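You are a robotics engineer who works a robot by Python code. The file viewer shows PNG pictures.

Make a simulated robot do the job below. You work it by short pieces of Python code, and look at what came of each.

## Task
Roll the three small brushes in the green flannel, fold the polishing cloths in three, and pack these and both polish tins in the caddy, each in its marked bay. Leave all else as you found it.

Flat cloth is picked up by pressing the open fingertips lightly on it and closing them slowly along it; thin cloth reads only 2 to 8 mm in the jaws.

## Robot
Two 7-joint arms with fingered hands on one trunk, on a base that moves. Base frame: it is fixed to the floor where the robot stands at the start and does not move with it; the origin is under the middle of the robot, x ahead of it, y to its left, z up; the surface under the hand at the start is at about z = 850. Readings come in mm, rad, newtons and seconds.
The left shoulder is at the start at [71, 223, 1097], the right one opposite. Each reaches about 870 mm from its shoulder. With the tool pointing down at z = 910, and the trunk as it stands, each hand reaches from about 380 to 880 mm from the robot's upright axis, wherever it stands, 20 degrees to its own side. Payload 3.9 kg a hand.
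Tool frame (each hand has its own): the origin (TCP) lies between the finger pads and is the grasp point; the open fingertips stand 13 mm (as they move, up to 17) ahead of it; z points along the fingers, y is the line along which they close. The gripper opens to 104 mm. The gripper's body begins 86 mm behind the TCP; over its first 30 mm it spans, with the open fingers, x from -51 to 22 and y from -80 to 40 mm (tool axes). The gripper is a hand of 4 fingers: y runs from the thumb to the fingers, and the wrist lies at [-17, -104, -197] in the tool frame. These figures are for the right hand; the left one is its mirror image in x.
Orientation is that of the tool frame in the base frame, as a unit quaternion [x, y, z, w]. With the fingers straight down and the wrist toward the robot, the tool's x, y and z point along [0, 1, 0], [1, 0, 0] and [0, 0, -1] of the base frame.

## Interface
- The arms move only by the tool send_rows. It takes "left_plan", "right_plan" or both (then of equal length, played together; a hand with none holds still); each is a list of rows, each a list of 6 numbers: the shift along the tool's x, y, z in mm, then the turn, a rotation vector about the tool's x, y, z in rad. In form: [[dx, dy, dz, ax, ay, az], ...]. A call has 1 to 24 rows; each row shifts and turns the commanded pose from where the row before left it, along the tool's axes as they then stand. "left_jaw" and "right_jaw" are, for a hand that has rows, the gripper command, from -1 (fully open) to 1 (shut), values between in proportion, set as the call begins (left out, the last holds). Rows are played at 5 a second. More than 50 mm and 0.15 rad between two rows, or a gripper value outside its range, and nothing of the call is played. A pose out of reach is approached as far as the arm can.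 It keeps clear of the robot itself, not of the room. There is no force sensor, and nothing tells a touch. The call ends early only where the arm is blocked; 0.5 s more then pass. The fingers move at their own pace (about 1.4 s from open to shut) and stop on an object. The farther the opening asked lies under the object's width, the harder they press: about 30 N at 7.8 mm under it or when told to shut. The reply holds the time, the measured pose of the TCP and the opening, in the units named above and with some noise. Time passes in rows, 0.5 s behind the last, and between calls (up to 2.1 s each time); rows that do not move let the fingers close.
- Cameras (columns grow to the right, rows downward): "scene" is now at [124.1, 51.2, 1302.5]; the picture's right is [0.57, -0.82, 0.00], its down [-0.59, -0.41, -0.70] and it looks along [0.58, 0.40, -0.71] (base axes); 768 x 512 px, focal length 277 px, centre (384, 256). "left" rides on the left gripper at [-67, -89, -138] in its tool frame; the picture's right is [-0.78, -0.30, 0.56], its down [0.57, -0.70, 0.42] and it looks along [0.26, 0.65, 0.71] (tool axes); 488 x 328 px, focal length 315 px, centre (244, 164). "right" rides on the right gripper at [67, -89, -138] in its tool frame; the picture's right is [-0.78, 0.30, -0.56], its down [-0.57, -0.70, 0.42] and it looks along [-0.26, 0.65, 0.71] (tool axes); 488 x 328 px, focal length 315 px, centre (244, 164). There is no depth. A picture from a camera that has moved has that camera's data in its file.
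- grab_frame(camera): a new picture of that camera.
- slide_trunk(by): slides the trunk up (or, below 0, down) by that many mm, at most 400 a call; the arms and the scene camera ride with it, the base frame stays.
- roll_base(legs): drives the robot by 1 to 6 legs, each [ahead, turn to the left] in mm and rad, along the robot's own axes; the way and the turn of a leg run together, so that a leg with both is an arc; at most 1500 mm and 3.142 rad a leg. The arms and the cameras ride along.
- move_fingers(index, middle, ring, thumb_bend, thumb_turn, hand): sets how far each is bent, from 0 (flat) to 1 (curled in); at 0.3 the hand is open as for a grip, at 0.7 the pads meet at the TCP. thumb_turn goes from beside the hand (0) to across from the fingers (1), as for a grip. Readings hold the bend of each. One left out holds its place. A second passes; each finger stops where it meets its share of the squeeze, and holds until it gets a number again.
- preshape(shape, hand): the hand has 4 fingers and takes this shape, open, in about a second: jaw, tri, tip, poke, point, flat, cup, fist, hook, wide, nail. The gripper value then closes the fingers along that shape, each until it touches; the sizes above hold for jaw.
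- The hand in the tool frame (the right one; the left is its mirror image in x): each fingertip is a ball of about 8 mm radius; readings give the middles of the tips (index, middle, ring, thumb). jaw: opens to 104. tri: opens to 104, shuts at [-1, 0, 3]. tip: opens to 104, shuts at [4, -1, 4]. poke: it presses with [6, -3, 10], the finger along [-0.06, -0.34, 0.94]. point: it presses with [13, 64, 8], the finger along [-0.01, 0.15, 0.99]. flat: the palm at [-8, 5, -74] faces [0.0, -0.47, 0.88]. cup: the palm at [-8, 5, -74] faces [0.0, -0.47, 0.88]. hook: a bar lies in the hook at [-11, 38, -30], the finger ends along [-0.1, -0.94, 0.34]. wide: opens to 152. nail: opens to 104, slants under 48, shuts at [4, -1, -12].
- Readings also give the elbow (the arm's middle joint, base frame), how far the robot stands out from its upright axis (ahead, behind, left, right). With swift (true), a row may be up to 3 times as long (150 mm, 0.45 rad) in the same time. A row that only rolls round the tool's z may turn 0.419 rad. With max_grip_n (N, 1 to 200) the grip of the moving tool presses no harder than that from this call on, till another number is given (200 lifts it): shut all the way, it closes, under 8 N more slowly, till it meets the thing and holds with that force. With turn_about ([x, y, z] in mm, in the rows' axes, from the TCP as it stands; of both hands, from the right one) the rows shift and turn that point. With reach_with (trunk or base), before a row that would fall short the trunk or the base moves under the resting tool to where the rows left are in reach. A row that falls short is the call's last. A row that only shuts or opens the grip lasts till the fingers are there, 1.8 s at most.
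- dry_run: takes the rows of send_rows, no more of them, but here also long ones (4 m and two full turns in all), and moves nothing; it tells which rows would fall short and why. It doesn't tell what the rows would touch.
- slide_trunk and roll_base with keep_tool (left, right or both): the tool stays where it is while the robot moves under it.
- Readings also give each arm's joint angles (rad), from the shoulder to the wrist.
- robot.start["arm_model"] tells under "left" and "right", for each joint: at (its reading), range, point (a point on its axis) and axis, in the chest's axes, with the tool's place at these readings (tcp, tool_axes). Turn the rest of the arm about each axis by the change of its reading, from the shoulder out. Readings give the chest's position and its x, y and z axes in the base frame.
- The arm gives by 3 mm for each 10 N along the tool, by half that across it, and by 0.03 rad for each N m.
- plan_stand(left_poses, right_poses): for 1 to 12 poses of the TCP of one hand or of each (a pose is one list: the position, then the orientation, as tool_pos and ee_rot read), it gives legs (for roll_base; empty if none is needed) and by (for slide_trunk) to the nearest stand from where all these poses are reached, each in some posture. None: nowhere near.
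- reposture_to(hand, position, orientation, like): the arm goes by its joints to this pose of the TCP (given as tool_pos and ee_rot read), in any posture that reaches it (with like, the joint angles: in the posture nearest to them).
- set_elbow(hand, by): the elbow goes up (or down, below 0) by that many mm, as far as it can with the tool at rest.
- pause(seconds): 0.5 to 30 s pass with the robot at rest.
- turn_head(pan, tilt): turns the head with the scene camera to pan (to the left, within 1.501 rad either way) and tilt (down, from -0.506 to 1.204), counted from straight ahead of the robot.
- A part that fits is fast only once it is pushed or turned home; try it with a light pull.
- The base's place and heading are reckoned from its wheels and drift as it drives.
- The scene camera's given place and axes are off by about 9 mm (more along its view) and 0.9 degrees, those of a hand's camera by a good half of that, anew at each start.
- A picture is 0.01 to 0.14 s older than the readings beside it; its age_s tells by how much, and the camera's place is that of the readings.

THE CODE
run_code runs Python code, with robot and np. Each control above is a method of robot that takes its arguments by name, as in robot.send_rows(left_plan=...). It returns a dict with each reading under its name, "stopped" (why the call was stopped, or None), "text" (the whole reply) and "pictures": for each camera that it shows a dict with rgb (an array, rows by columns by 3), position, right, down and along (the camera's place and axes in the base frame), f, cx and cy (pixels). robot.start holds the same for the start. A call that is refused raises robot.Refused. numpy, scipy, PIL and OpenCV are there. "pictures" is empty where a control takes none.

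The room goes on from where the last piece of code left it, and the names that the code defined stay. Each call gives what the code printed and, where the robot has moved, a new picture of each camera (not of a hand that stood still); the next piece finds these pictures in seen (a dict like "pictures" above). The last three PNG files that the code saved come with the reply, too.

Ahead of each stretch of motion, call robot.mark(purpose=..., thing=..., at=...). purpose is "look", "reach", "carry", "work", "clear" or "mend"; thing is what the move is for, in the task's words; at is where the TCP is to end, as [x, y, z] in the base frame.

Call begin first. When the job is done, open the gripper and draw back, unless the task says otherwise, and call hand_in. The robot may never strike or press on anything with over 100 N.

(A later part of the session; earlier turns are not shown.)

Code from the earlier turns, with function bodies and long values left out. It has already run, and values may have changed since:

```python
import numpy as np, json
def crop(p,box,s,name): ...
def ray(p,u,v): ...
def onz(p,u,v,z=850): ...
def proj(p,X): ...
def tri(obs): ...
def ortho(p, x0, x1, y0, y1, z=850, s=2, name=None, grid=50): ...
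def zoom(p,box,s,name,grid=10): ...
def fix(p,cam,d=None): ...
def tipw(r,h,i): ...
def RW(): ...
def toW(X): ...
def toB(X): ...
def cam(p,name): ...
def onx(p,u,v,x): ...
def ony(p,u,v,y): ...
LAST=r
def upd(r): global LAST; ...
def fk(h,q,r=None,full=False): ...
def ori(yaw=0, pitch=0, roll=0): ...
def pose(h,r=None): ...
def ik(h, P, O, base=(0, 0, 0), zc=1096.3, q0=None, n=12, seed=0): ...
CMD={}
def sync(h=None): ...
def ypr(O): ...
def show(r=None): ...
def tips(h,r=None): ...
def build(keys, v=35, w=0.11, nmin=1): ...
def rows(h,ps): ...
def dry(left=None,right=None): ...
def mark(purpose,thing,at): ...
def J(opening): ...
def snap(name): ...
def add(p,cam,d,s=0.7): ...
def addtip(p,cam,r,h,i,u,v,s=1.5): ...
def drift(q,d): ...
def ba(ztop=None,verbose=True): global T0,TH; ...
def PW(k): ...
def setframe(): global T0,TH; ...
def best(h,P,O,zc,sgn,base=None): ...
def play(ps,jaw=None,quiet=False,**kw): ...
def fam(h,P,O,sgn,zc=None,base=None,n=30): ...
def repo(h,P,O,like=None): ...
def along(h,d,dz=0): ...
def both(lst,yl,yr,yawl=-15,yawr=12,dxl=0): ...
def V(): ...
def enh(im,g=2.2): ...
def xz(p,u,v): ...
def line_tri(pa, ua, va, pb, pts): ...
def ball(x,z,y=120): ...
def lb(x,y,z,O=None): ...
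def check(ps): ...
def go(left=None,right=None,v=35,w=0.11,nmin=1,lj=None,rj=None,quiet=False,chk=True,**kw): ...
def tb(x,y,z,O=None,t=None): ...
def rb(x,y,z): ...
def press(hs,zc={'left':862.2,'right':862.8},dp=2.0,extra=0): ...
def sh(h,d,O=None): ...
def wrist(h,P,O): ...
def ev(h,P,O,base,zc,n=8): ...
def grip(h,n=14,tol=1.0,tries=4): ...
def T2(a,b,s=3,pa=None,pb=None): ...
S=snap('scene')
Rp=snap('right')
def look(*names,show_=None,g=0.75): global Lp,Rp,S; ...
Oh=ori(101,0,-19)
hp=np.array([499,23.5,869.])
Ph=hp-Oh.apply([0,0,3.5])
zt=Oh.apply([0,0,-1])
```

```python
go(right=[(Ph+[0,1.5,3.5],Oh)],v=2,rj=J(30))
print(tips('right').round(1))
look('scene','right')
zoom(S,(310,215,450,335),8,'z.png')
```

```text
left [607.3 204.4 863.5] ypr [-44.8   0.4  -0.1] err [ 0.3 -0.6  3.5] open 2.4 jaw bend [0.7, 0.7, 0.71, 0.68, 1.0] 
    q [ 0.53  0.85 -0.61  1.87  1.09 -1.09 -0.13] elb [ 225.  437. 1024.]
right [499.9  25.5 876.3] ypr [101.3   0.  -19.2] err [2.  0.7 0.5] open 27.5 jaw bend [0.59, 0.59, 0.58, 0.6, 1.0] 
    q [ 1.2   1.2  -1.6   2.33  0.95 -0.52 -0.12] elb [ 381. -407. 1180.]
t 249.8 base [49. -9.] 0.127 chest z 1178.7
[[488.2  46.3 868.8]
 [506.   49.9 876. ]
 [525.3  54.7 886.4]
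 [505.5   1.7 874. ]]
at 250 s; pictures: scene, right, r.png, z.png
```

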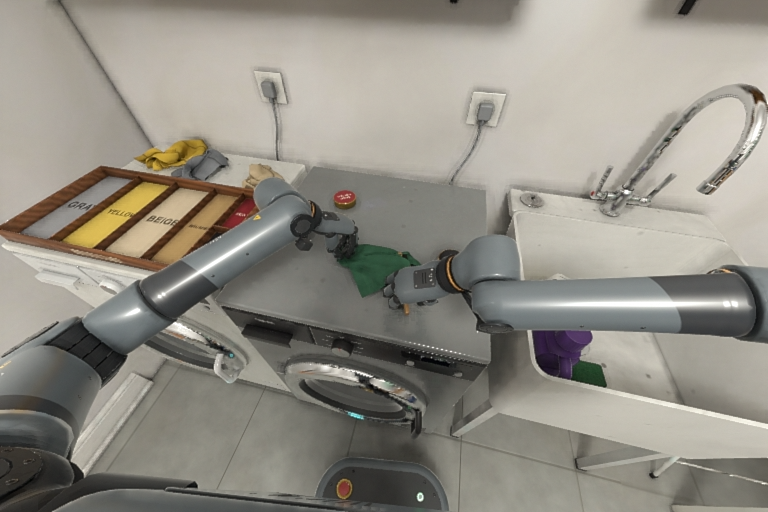

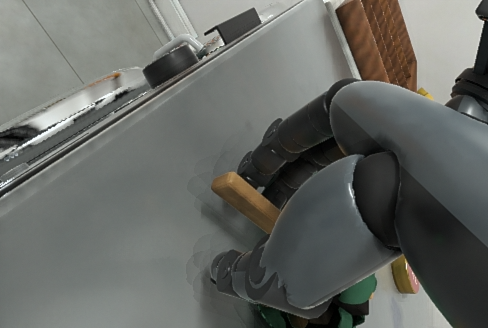

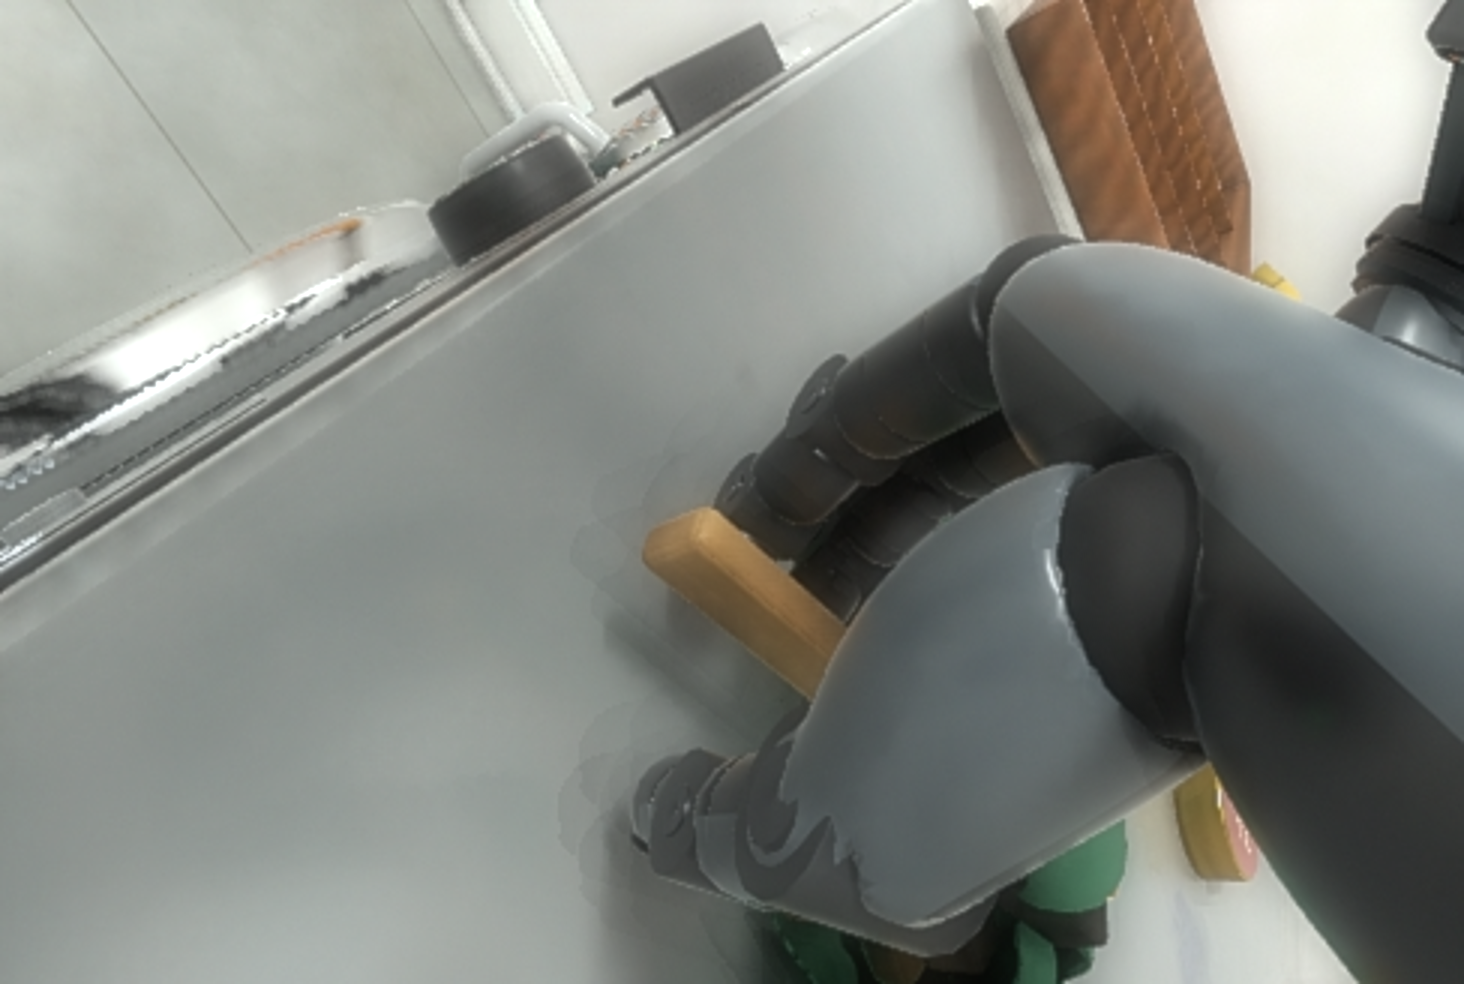

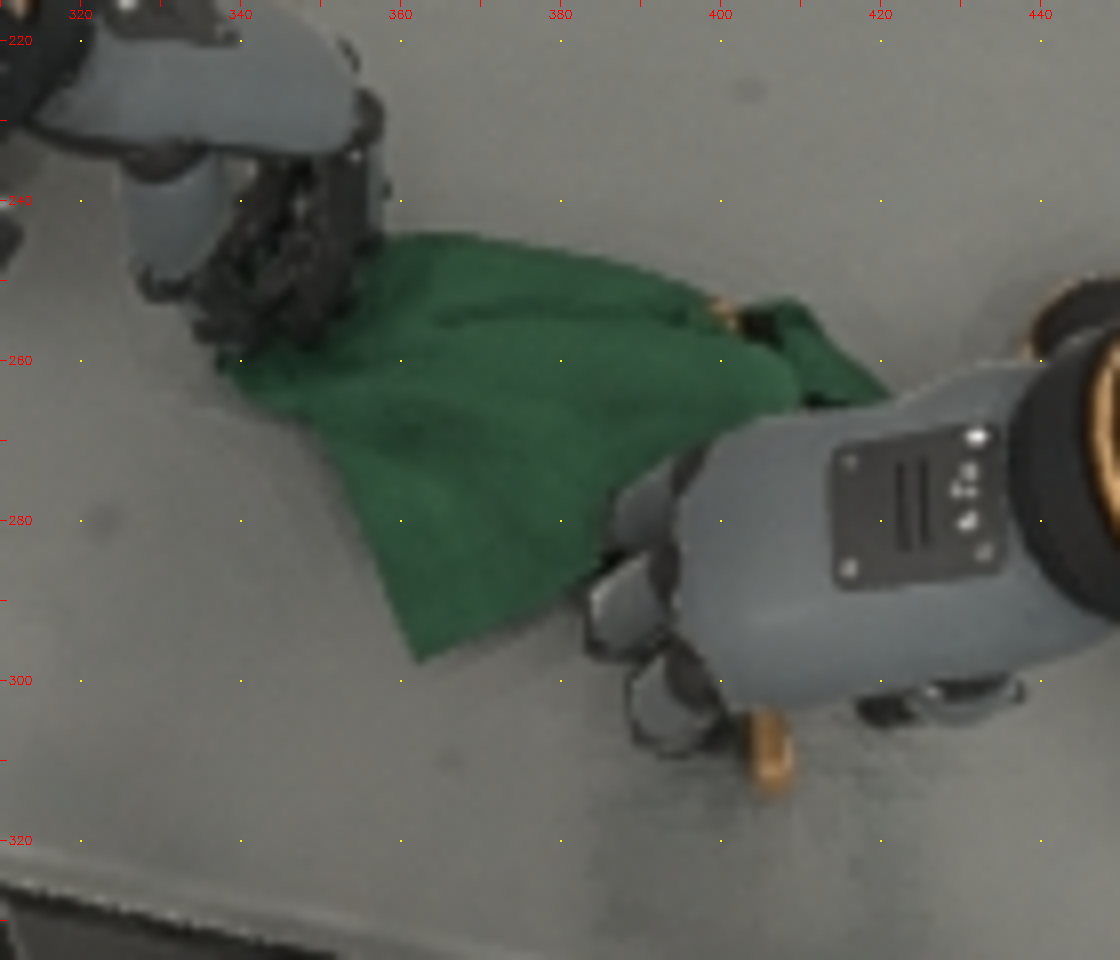

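```python
look('scene','right')
zoom(S,(385,240,435,325),10,'z.png',grid=5)
print(tri([(S,406.5,311),(Rp,702/3,520/3)]),tri([(S,406.5,314),(Rp,648/3,555/3)]))
for y in (22,26,30,34,38): print(y,ony(Rp,702/3,530/3,y).round(),ony(Rp,650/3,565/3,y).round(),ony(Rp,835/3,650/3,y).round(),ony(Rp,810/3,700/3,y).round())
```

```text
(array([466.77285695,  27.51552576, 888.81621569]), [array([-0.2,  1.1]), array([3.6, 2.7])]) (array([469.51088238,  26.61138372, 874.27634932]), [array([-0.1,  0.6]), array([1.9, 1.4])])
22 [464.  22. 892.] [468.  22. 877.] [491.  22. 902.] [501.  22. 892.]
26 [466.  26. 888.] [470.  26. 873.] [494.  26. 899.] [504.  26. 888.]
30 [468.  30. 884.] [472.  30. 869.] [497.  30. 896.] [508.  30. 885.]
34 [470.  34. 881.] [475.  34. 865.] [500.  34. 892.] [511.  34. 881.]
38 [472.  38. 877.] [477.  38. 861.] [504.  38. 889.] [515.  38. 877.]
at 250 s; pictures: r.png, z.png
```

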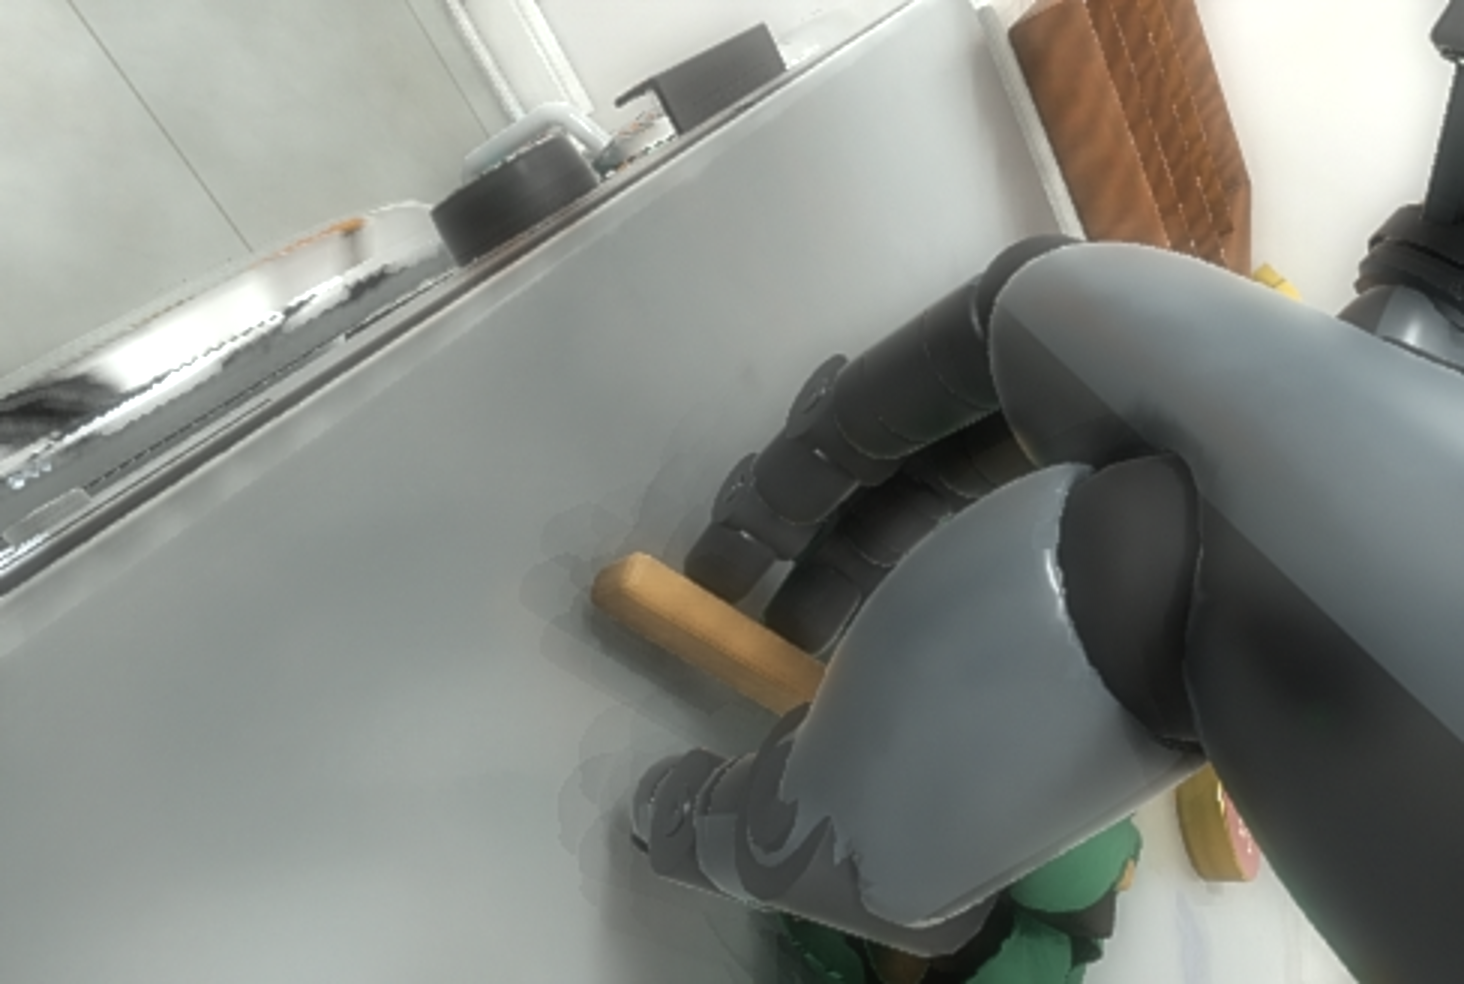

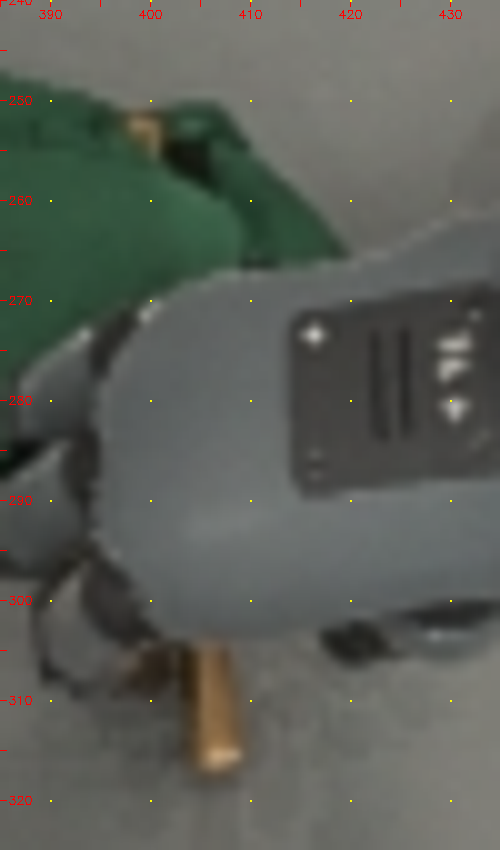

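```python
print(tri([(S,406.5,315),(Rp,638/3,560/3)]))
for y in (28,31,34): print(y,ony(Rp,815/3,682/3,y).round(),ony(Rp,780/3,715/3,y).round())
go(right=[(Ph+[0,4,4.5],Oh)],v=3,rj=J(8),max_grip_n=20)
print(tips('right').round(1))
grip('right',22)
print(tips('right').round(1))
look('scene','right')
```

```text
(array([469.39005973,  26.29517185, 871.56656213]), [array([-0. ,  0.3]), array([1. , 0.7])])
28 [502.  28. 890.] [509.  28. 878.]
31 [505.  31. 887.] [512.  31. 875.]
34 [507.  34. 884.] [515.  34. 872.]
left [607.2 204.5 863.5] ypr [-44.8   0.4  -0.1] err [ 0.2 -0.5  3.5] open 2.4 jaw bend [0.7, 0.7, 0.71, 0.68, 1.0] 
    q [ 0.53  0.85 -0.61  1.87  1.09 -1.09 -0.13] elb [ 225.  437. 1024.]
right [498.7  26.7 876.4] ypr [101.3   0.  -19.2] err [ 0.8 -0.6 -0.4] open 14.0 jaw bend [0.64, 0.65, 0.66, 0.65, 1.0] 
    q [ 1.2   1.19 -1.59  2.33  0.95 -0.52 -0.12] elb [ 384. -405. 1180.]
t 251.0 base [49. -9.] 0.127 chest z 1178.7
[[489.9  40.5 870. ]
 [507.7  43.6 876.2]
 [525.   46.2 886.3]
 [502.8  11.7 873.7]]
open 8.1 [0.69, 0.68, 0.67, 0.67, 1.0] 251.7
open 7.7 [0.69, 0.68, 0.67, 0.67, 1.0] 252.0
[[490.6  35.2 870.8]
 [508.2  39.1 875.8]
 [524.5  43.9 885.8]
 [501.   18.3 876. ]]
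at 252 s; pictures: scene, right, r.png
```

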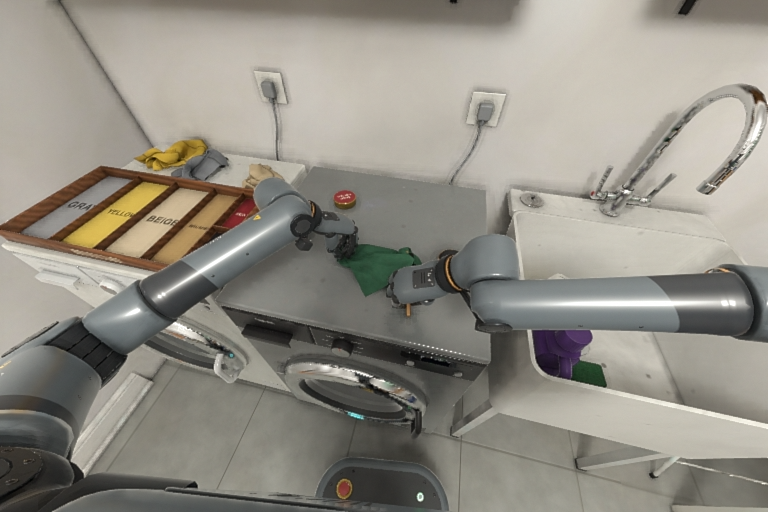

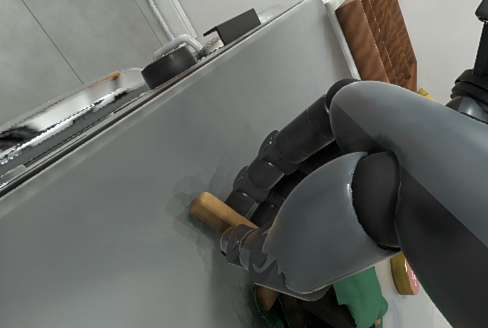

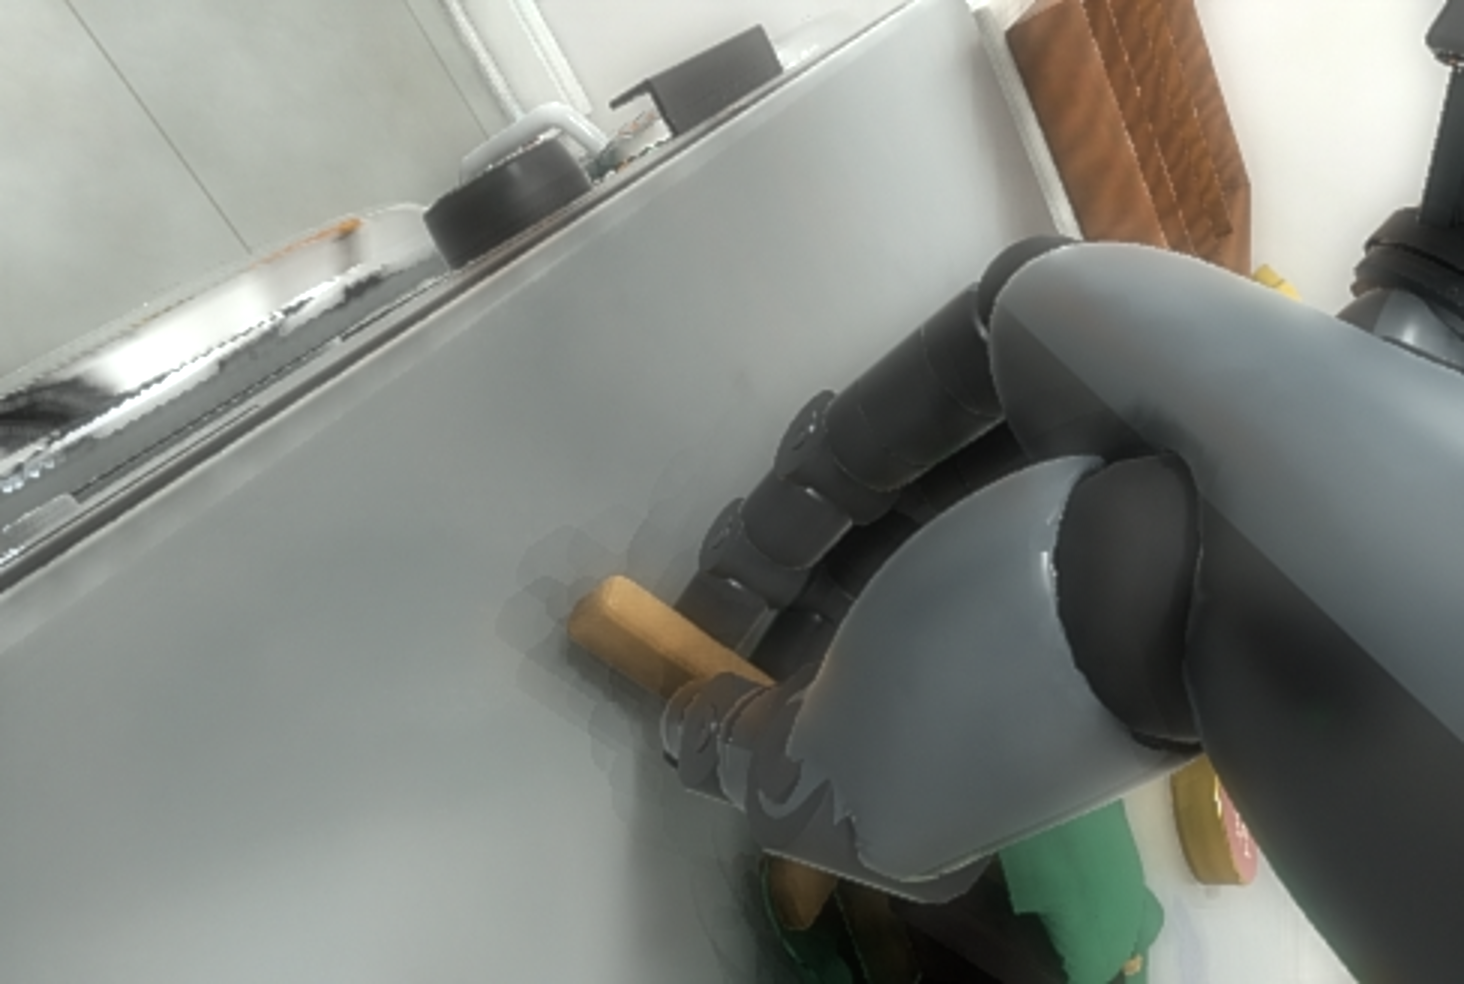

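```python
L0=sh('left',[0,0,-1.2])
go(left=[L0,L0,L0],right=[((500,-2,892),ori(122,0,-10)),((522,-35,902),ori(146,0,-3)),((502,-66,905),ori(147,0,0))],v=[14,14,10],w=0.09)
look('scene','left','right')
zoom(S,(310,215,480,335),7,'z.png')
```

```text
left [607.5 204.  863.3] ypr [-44.8   0.4  -0.1] err [ 0.5 -1.   4.5] open 2.4 jaw bend [0.7, 0.7, 0.71, 0.68, 1.0] 
    q [ 0.53  0.85 -0.61  1.87  1.09 -1.09 -0.13] elb [ 223.  435. 1020.]
right [502.7 -67.6 905. ] ypr [ 1.471e+02 -1.000e-01 -3.000e-01] err [ 0.7 -1.6  0. ] open 8.2 jaw bend [0.7, 0.68, 0.67, 0.67, 1.0] 
    q [ 1.38  1.13 -1.44  1.91  2.26 -1.28 -1.56] elb [ 407. -379. 1216.]
t 257.5 base [49. -9.] 0.127 chest z 1178.9
at 258 s; pictures: scene, right, l.png, r.png, z.png
```

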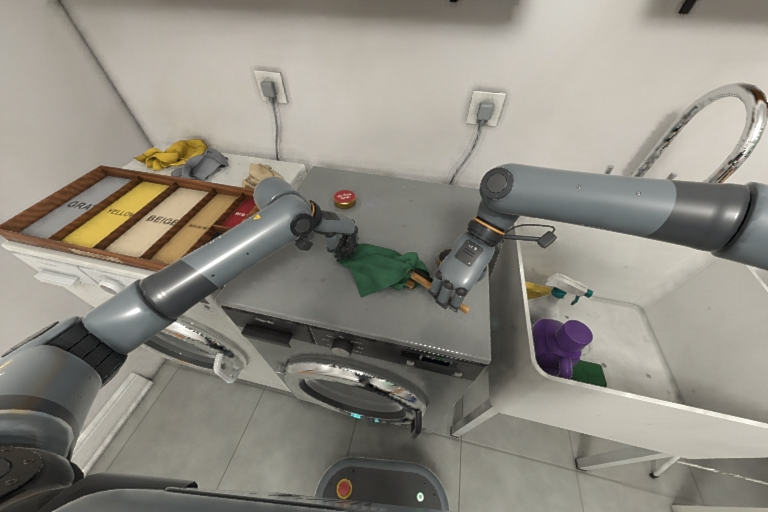

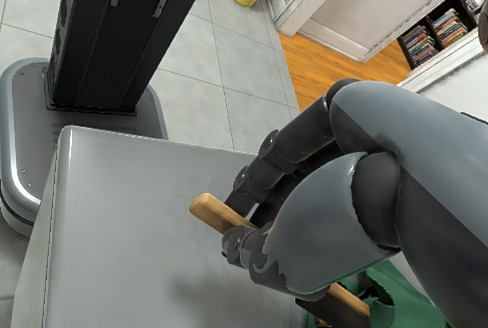

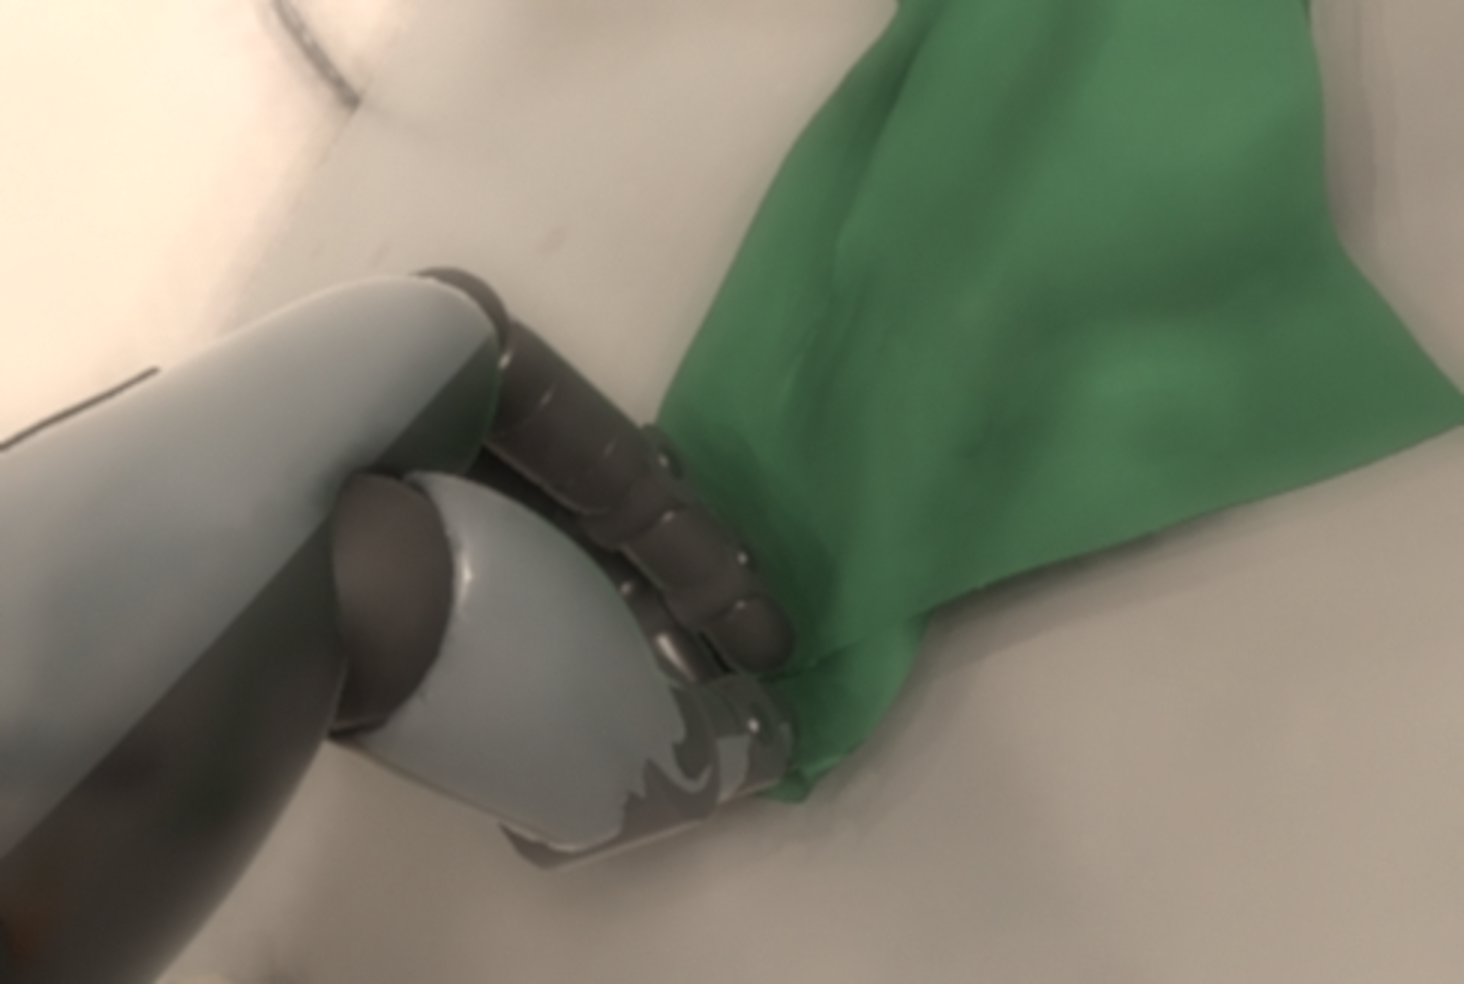

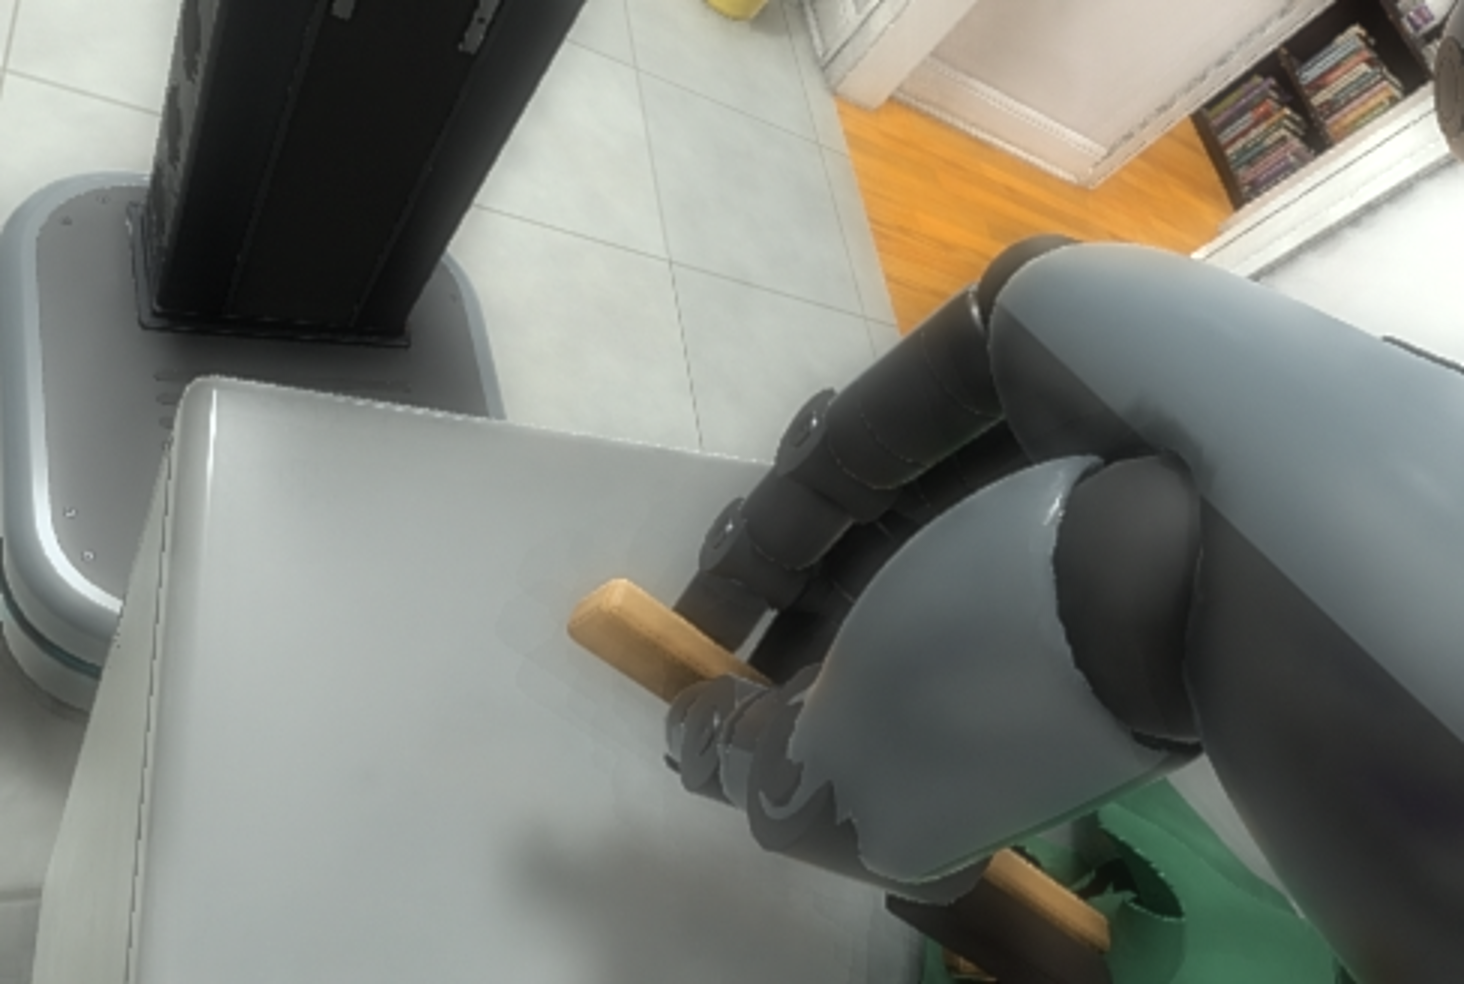

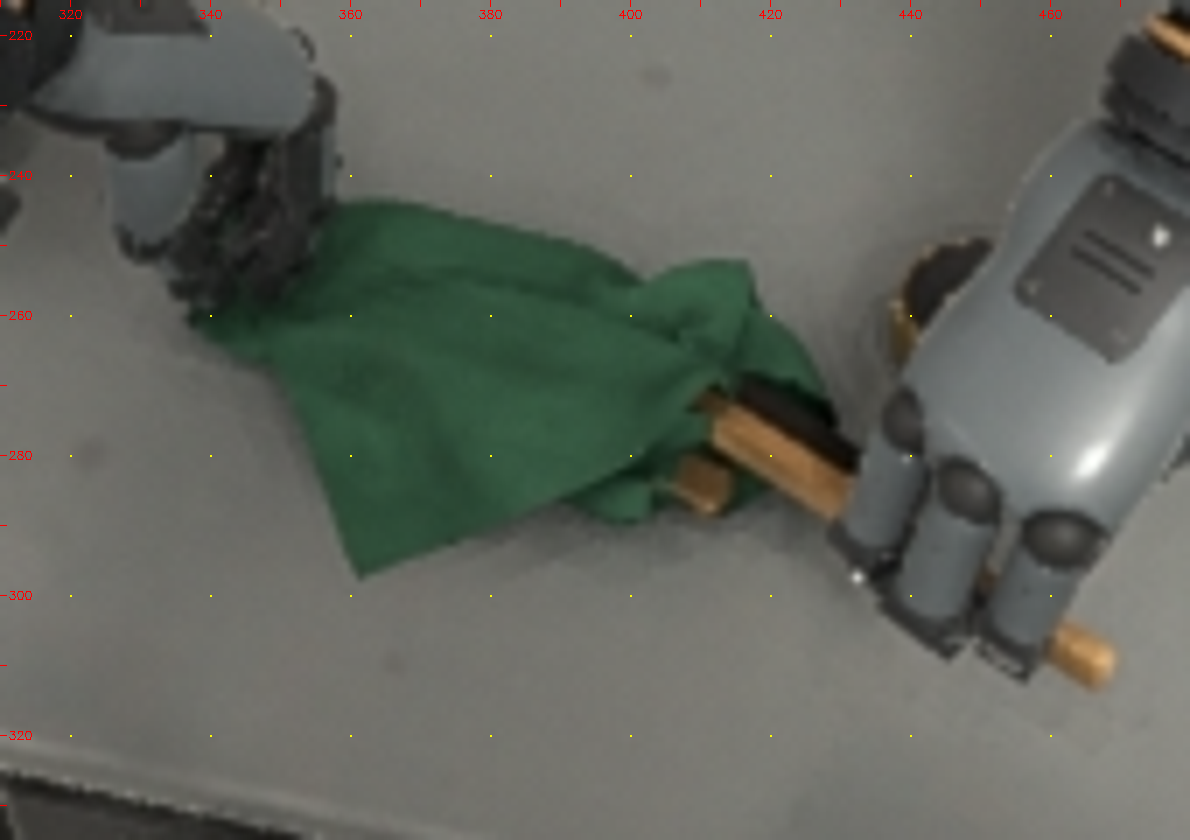

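```python
go(right=[((482,-100,908),ori(147))],v=10)
look('scene','right')
zoom(S,(310,215,500,345),6,'z.png')
```

```text
left [607.6 204.  863.3] ypr [-44.8   0.4  -0.1] err [ 0.6 -1.   4.5] open 2.4 jaw bend [0.7, 0.7, 0.71, 0.68, 1.0] 
    q [ 0.53  0.85 -0.61  1.87  1.1  -1.09 -0.13] elb [ 223.  435. 1020.]
right [ 482.6 -100.4  909.5] ypr [147.1  -0.    0. ] err [ 0.6 -0.4  1.5] open 8.0 jaw bend [0.7, 0.69, 0.68, 0.67, 1.0] 
    q [ 1.38  1.26 -1.46  2.02  2.28 -1.27 -1.6 ] elb [ 378. -407. 1227.]
t 259.9 base [49. -9.] 0.127 chest z 1178.4
at 260 s; pictures: scene, right, r.png, z.png
```

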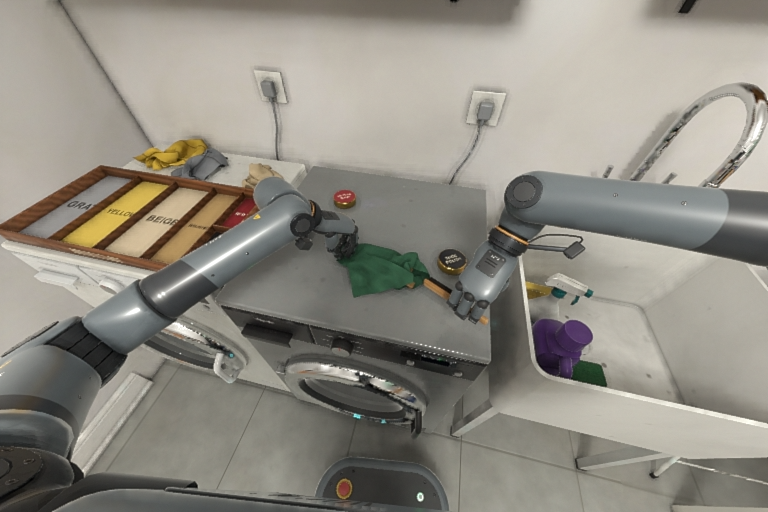

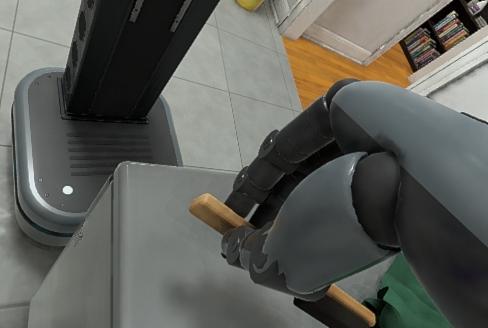

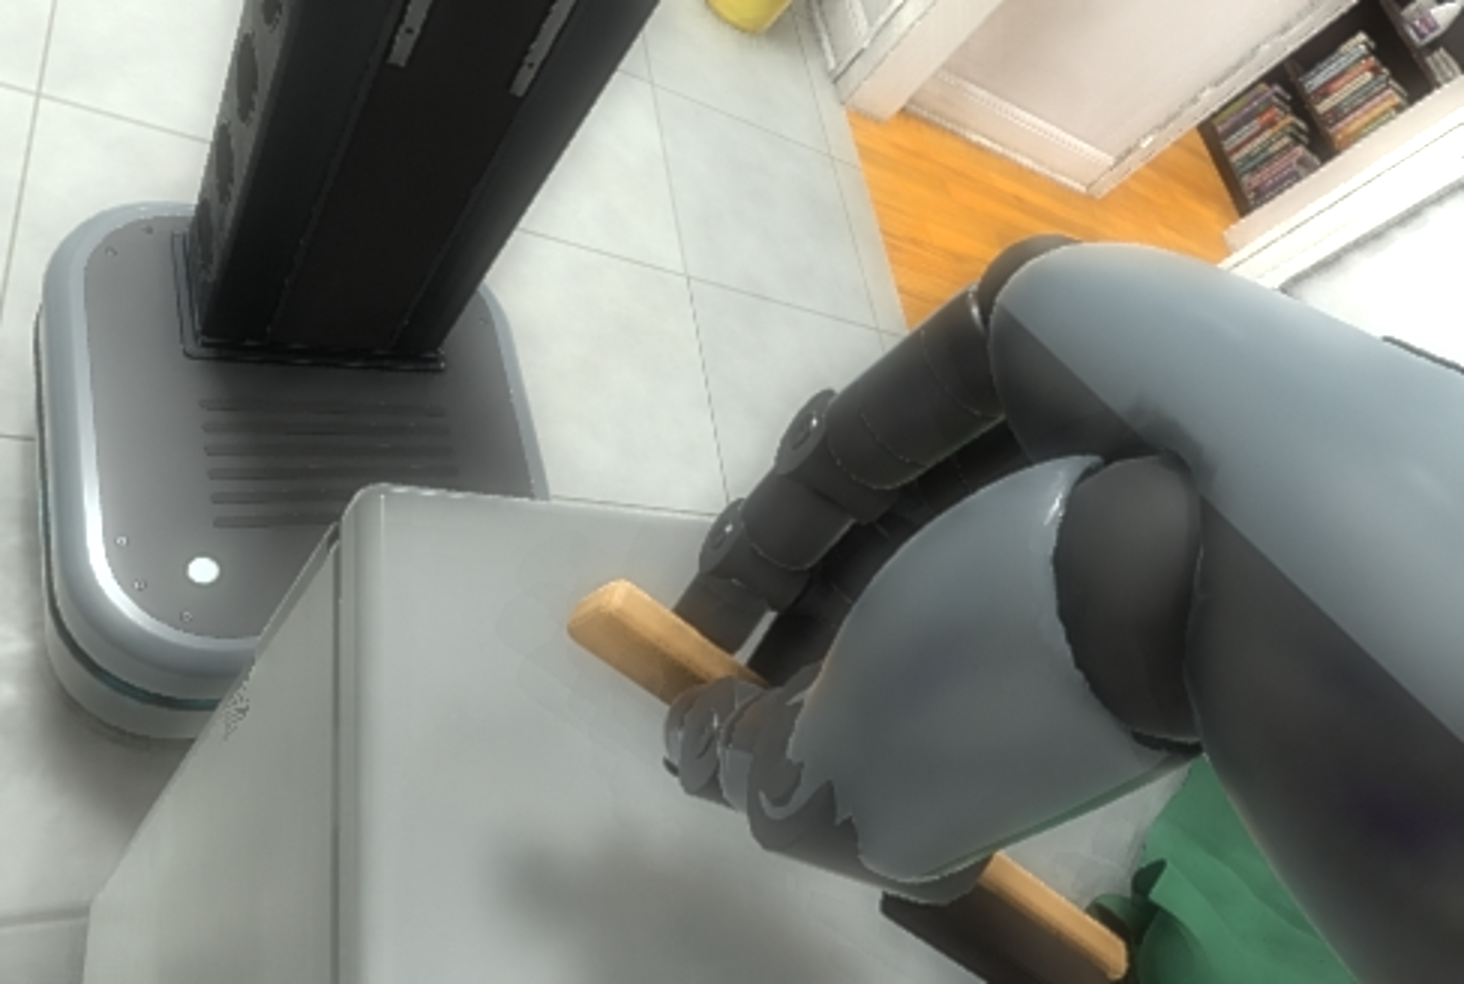

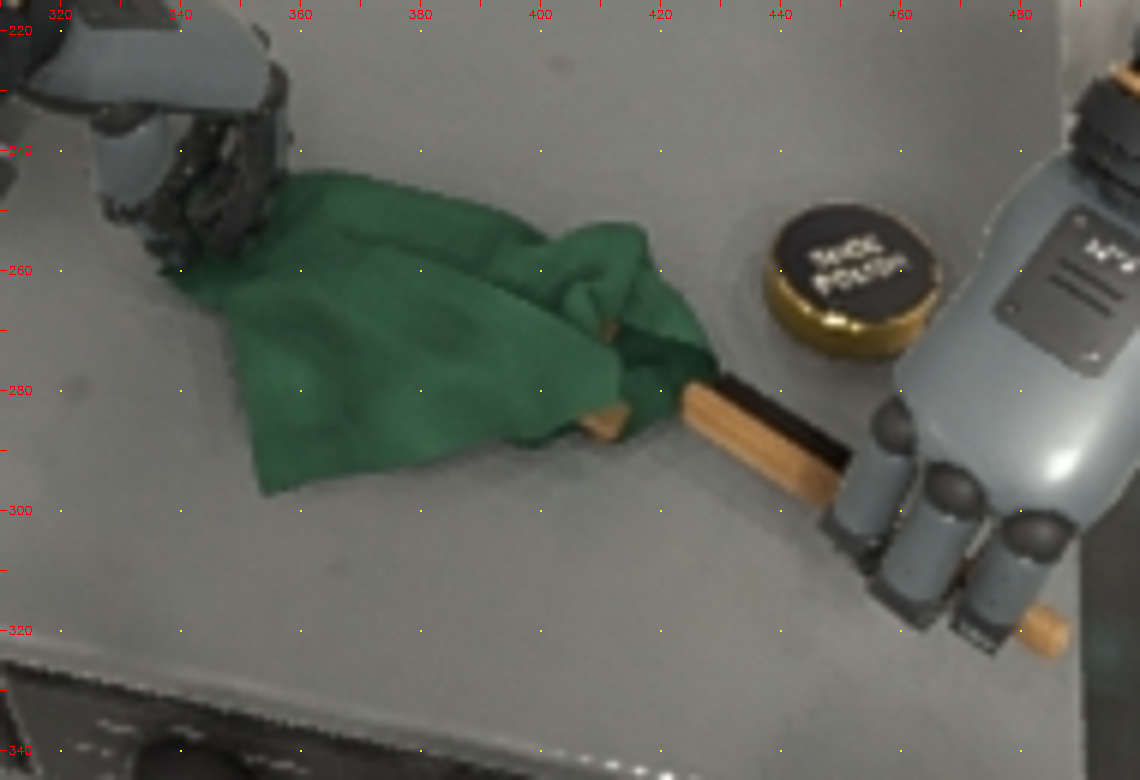

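```python
look('scene','right')
P,O=pose('right')
for a,b in [((425,280),(1122,950)),((486.5,319),(622,583)),((485,324.5),(570,630))]:
    X,e=tri([(S,*a),(Rp,b[0]/3,b[1]/3)]); print(X.round(1),np.round(e,1).tolist(),O.inv().apply(X-P).round(1))
print(LAST['right_fingertips'])
```

```text
[ 5.428e+02 -4.000e-01  9.001e+02] [[0.1, 0.7], [2.1, 1.7]] [-116.7    3.8    9.4]
[ 466.2 -123.8  915.4] [[1.0, 1.2], [4.3, 3.1]] [28.5  1.1 -5.9]
[ 467.  -125.5  895.7] [[0.4, 0.4], [1.5, 1.0]] [29.5 -0.5 13.8]
[[8.3, 9.0, 3.1], [-10.8, 10.4, 3.7], [-29.9, 11.4, 0.3], [-0.1, -9.9, 2.2]]
at 260 s; pictures: r.png
```

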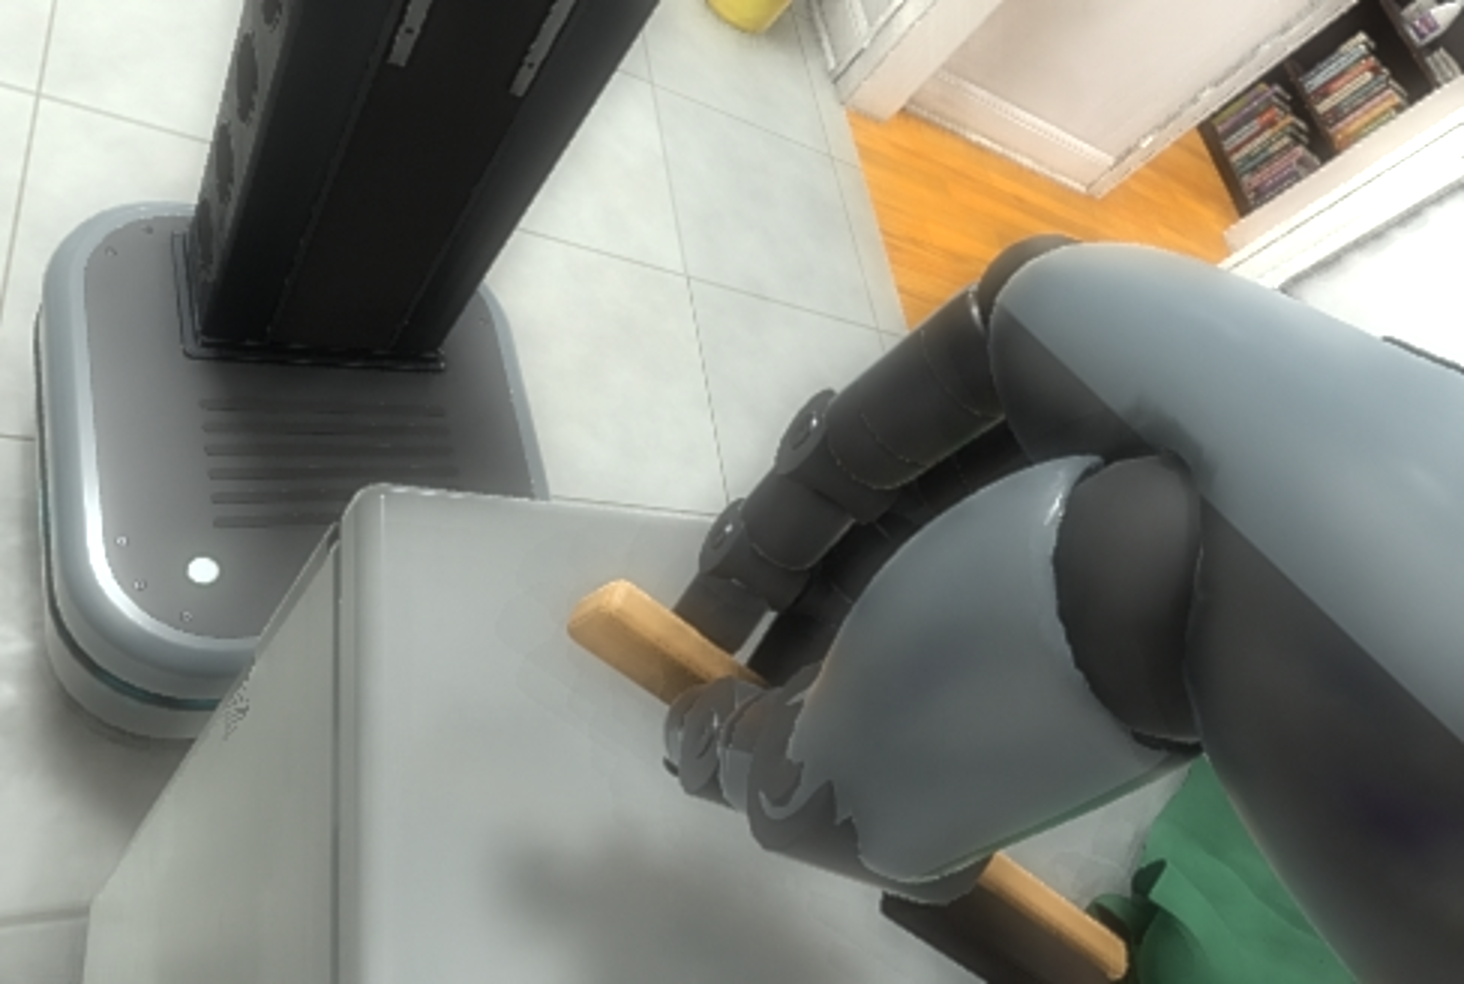

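```python
mark('mend','small brush (welt)',(464,-103,865))
Ow=ori(97,0,-5)
go(left=[((606,206,900),ori(-45)),((575,215,950),ori(-38)),((560,215,965),ori(-35))],right=[((470,-104,900),ori(120,0,-3)),((464,-103,878),Ow),((464,-103,865.3),Ow)],v=[25,25,5],w=0.12)
go(right=[CMD['right']],rj=J(34),quiet=True)
go(left=[CMD['left']]*2,right=[((464,-103,915),Ow),((500,-110,975),ori(60))],v=[18,30],w=0.12,lj=J(46))
look('scene','left','right')
zoom(S,(310,215,500,345),6,'z.png')
```

```text
left [559.1 214.2 964.7] ypr [-35.1   0.1   0.1] err [-0.9 -0.8 -0.3] open 4.6 jaw bend [0.69, 0.69, 0.69, 0.68, 1.0] 
    q [ 0.48  1.01 -0.44  2.2   1.1  -1.26  0.21] elb [ 197.  467. 1053.]
right [ 464.4 -103.9  866.1] ypr [97.2 -0.  -5. ] err [ 0.4 -0.9  0.8] open 7.5 jaw bend [0.7, 0.7, 0.68, 0.67, 1.0] 
    q [ 1.28  1.58 -1.66  2.42  1.74 -0.53 -0.73] elb [ 305. -461. 1238.]
t 263.4 base [49. -9.] 0.127 chest z 1177.9
left [559.2 214.2 964.6] ypr [-35.1   0.1   0.1] err [-0.8 -0.8 -0.4] open 45.6 jaw bend [0.52, 0.52, 0.53, 0.53, 1.0] 
    q [ 0.48  1.01 -0.44  2.2   1.1  -1.27  0.21] elb [ 197.  467. 1054.]
right [ 500.1 -111.2  976.1] ypr [59.9  0.2  0.1] err [ 0.1 -1.2  1.1] open 34.3 jaw bend [0.57, 0.57, 0.57, 0.57, 1.0] 
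    q [ 0.15  0.8  -0.11  2.5   1.11 -1.55  0.  ] elb [ 245. -411.  980.]
t 269.4 base [49. -9.] 0.127 chest z 1177.7
at 269 s; pictures: scene, right, left, l.png, r.png, z.png
```

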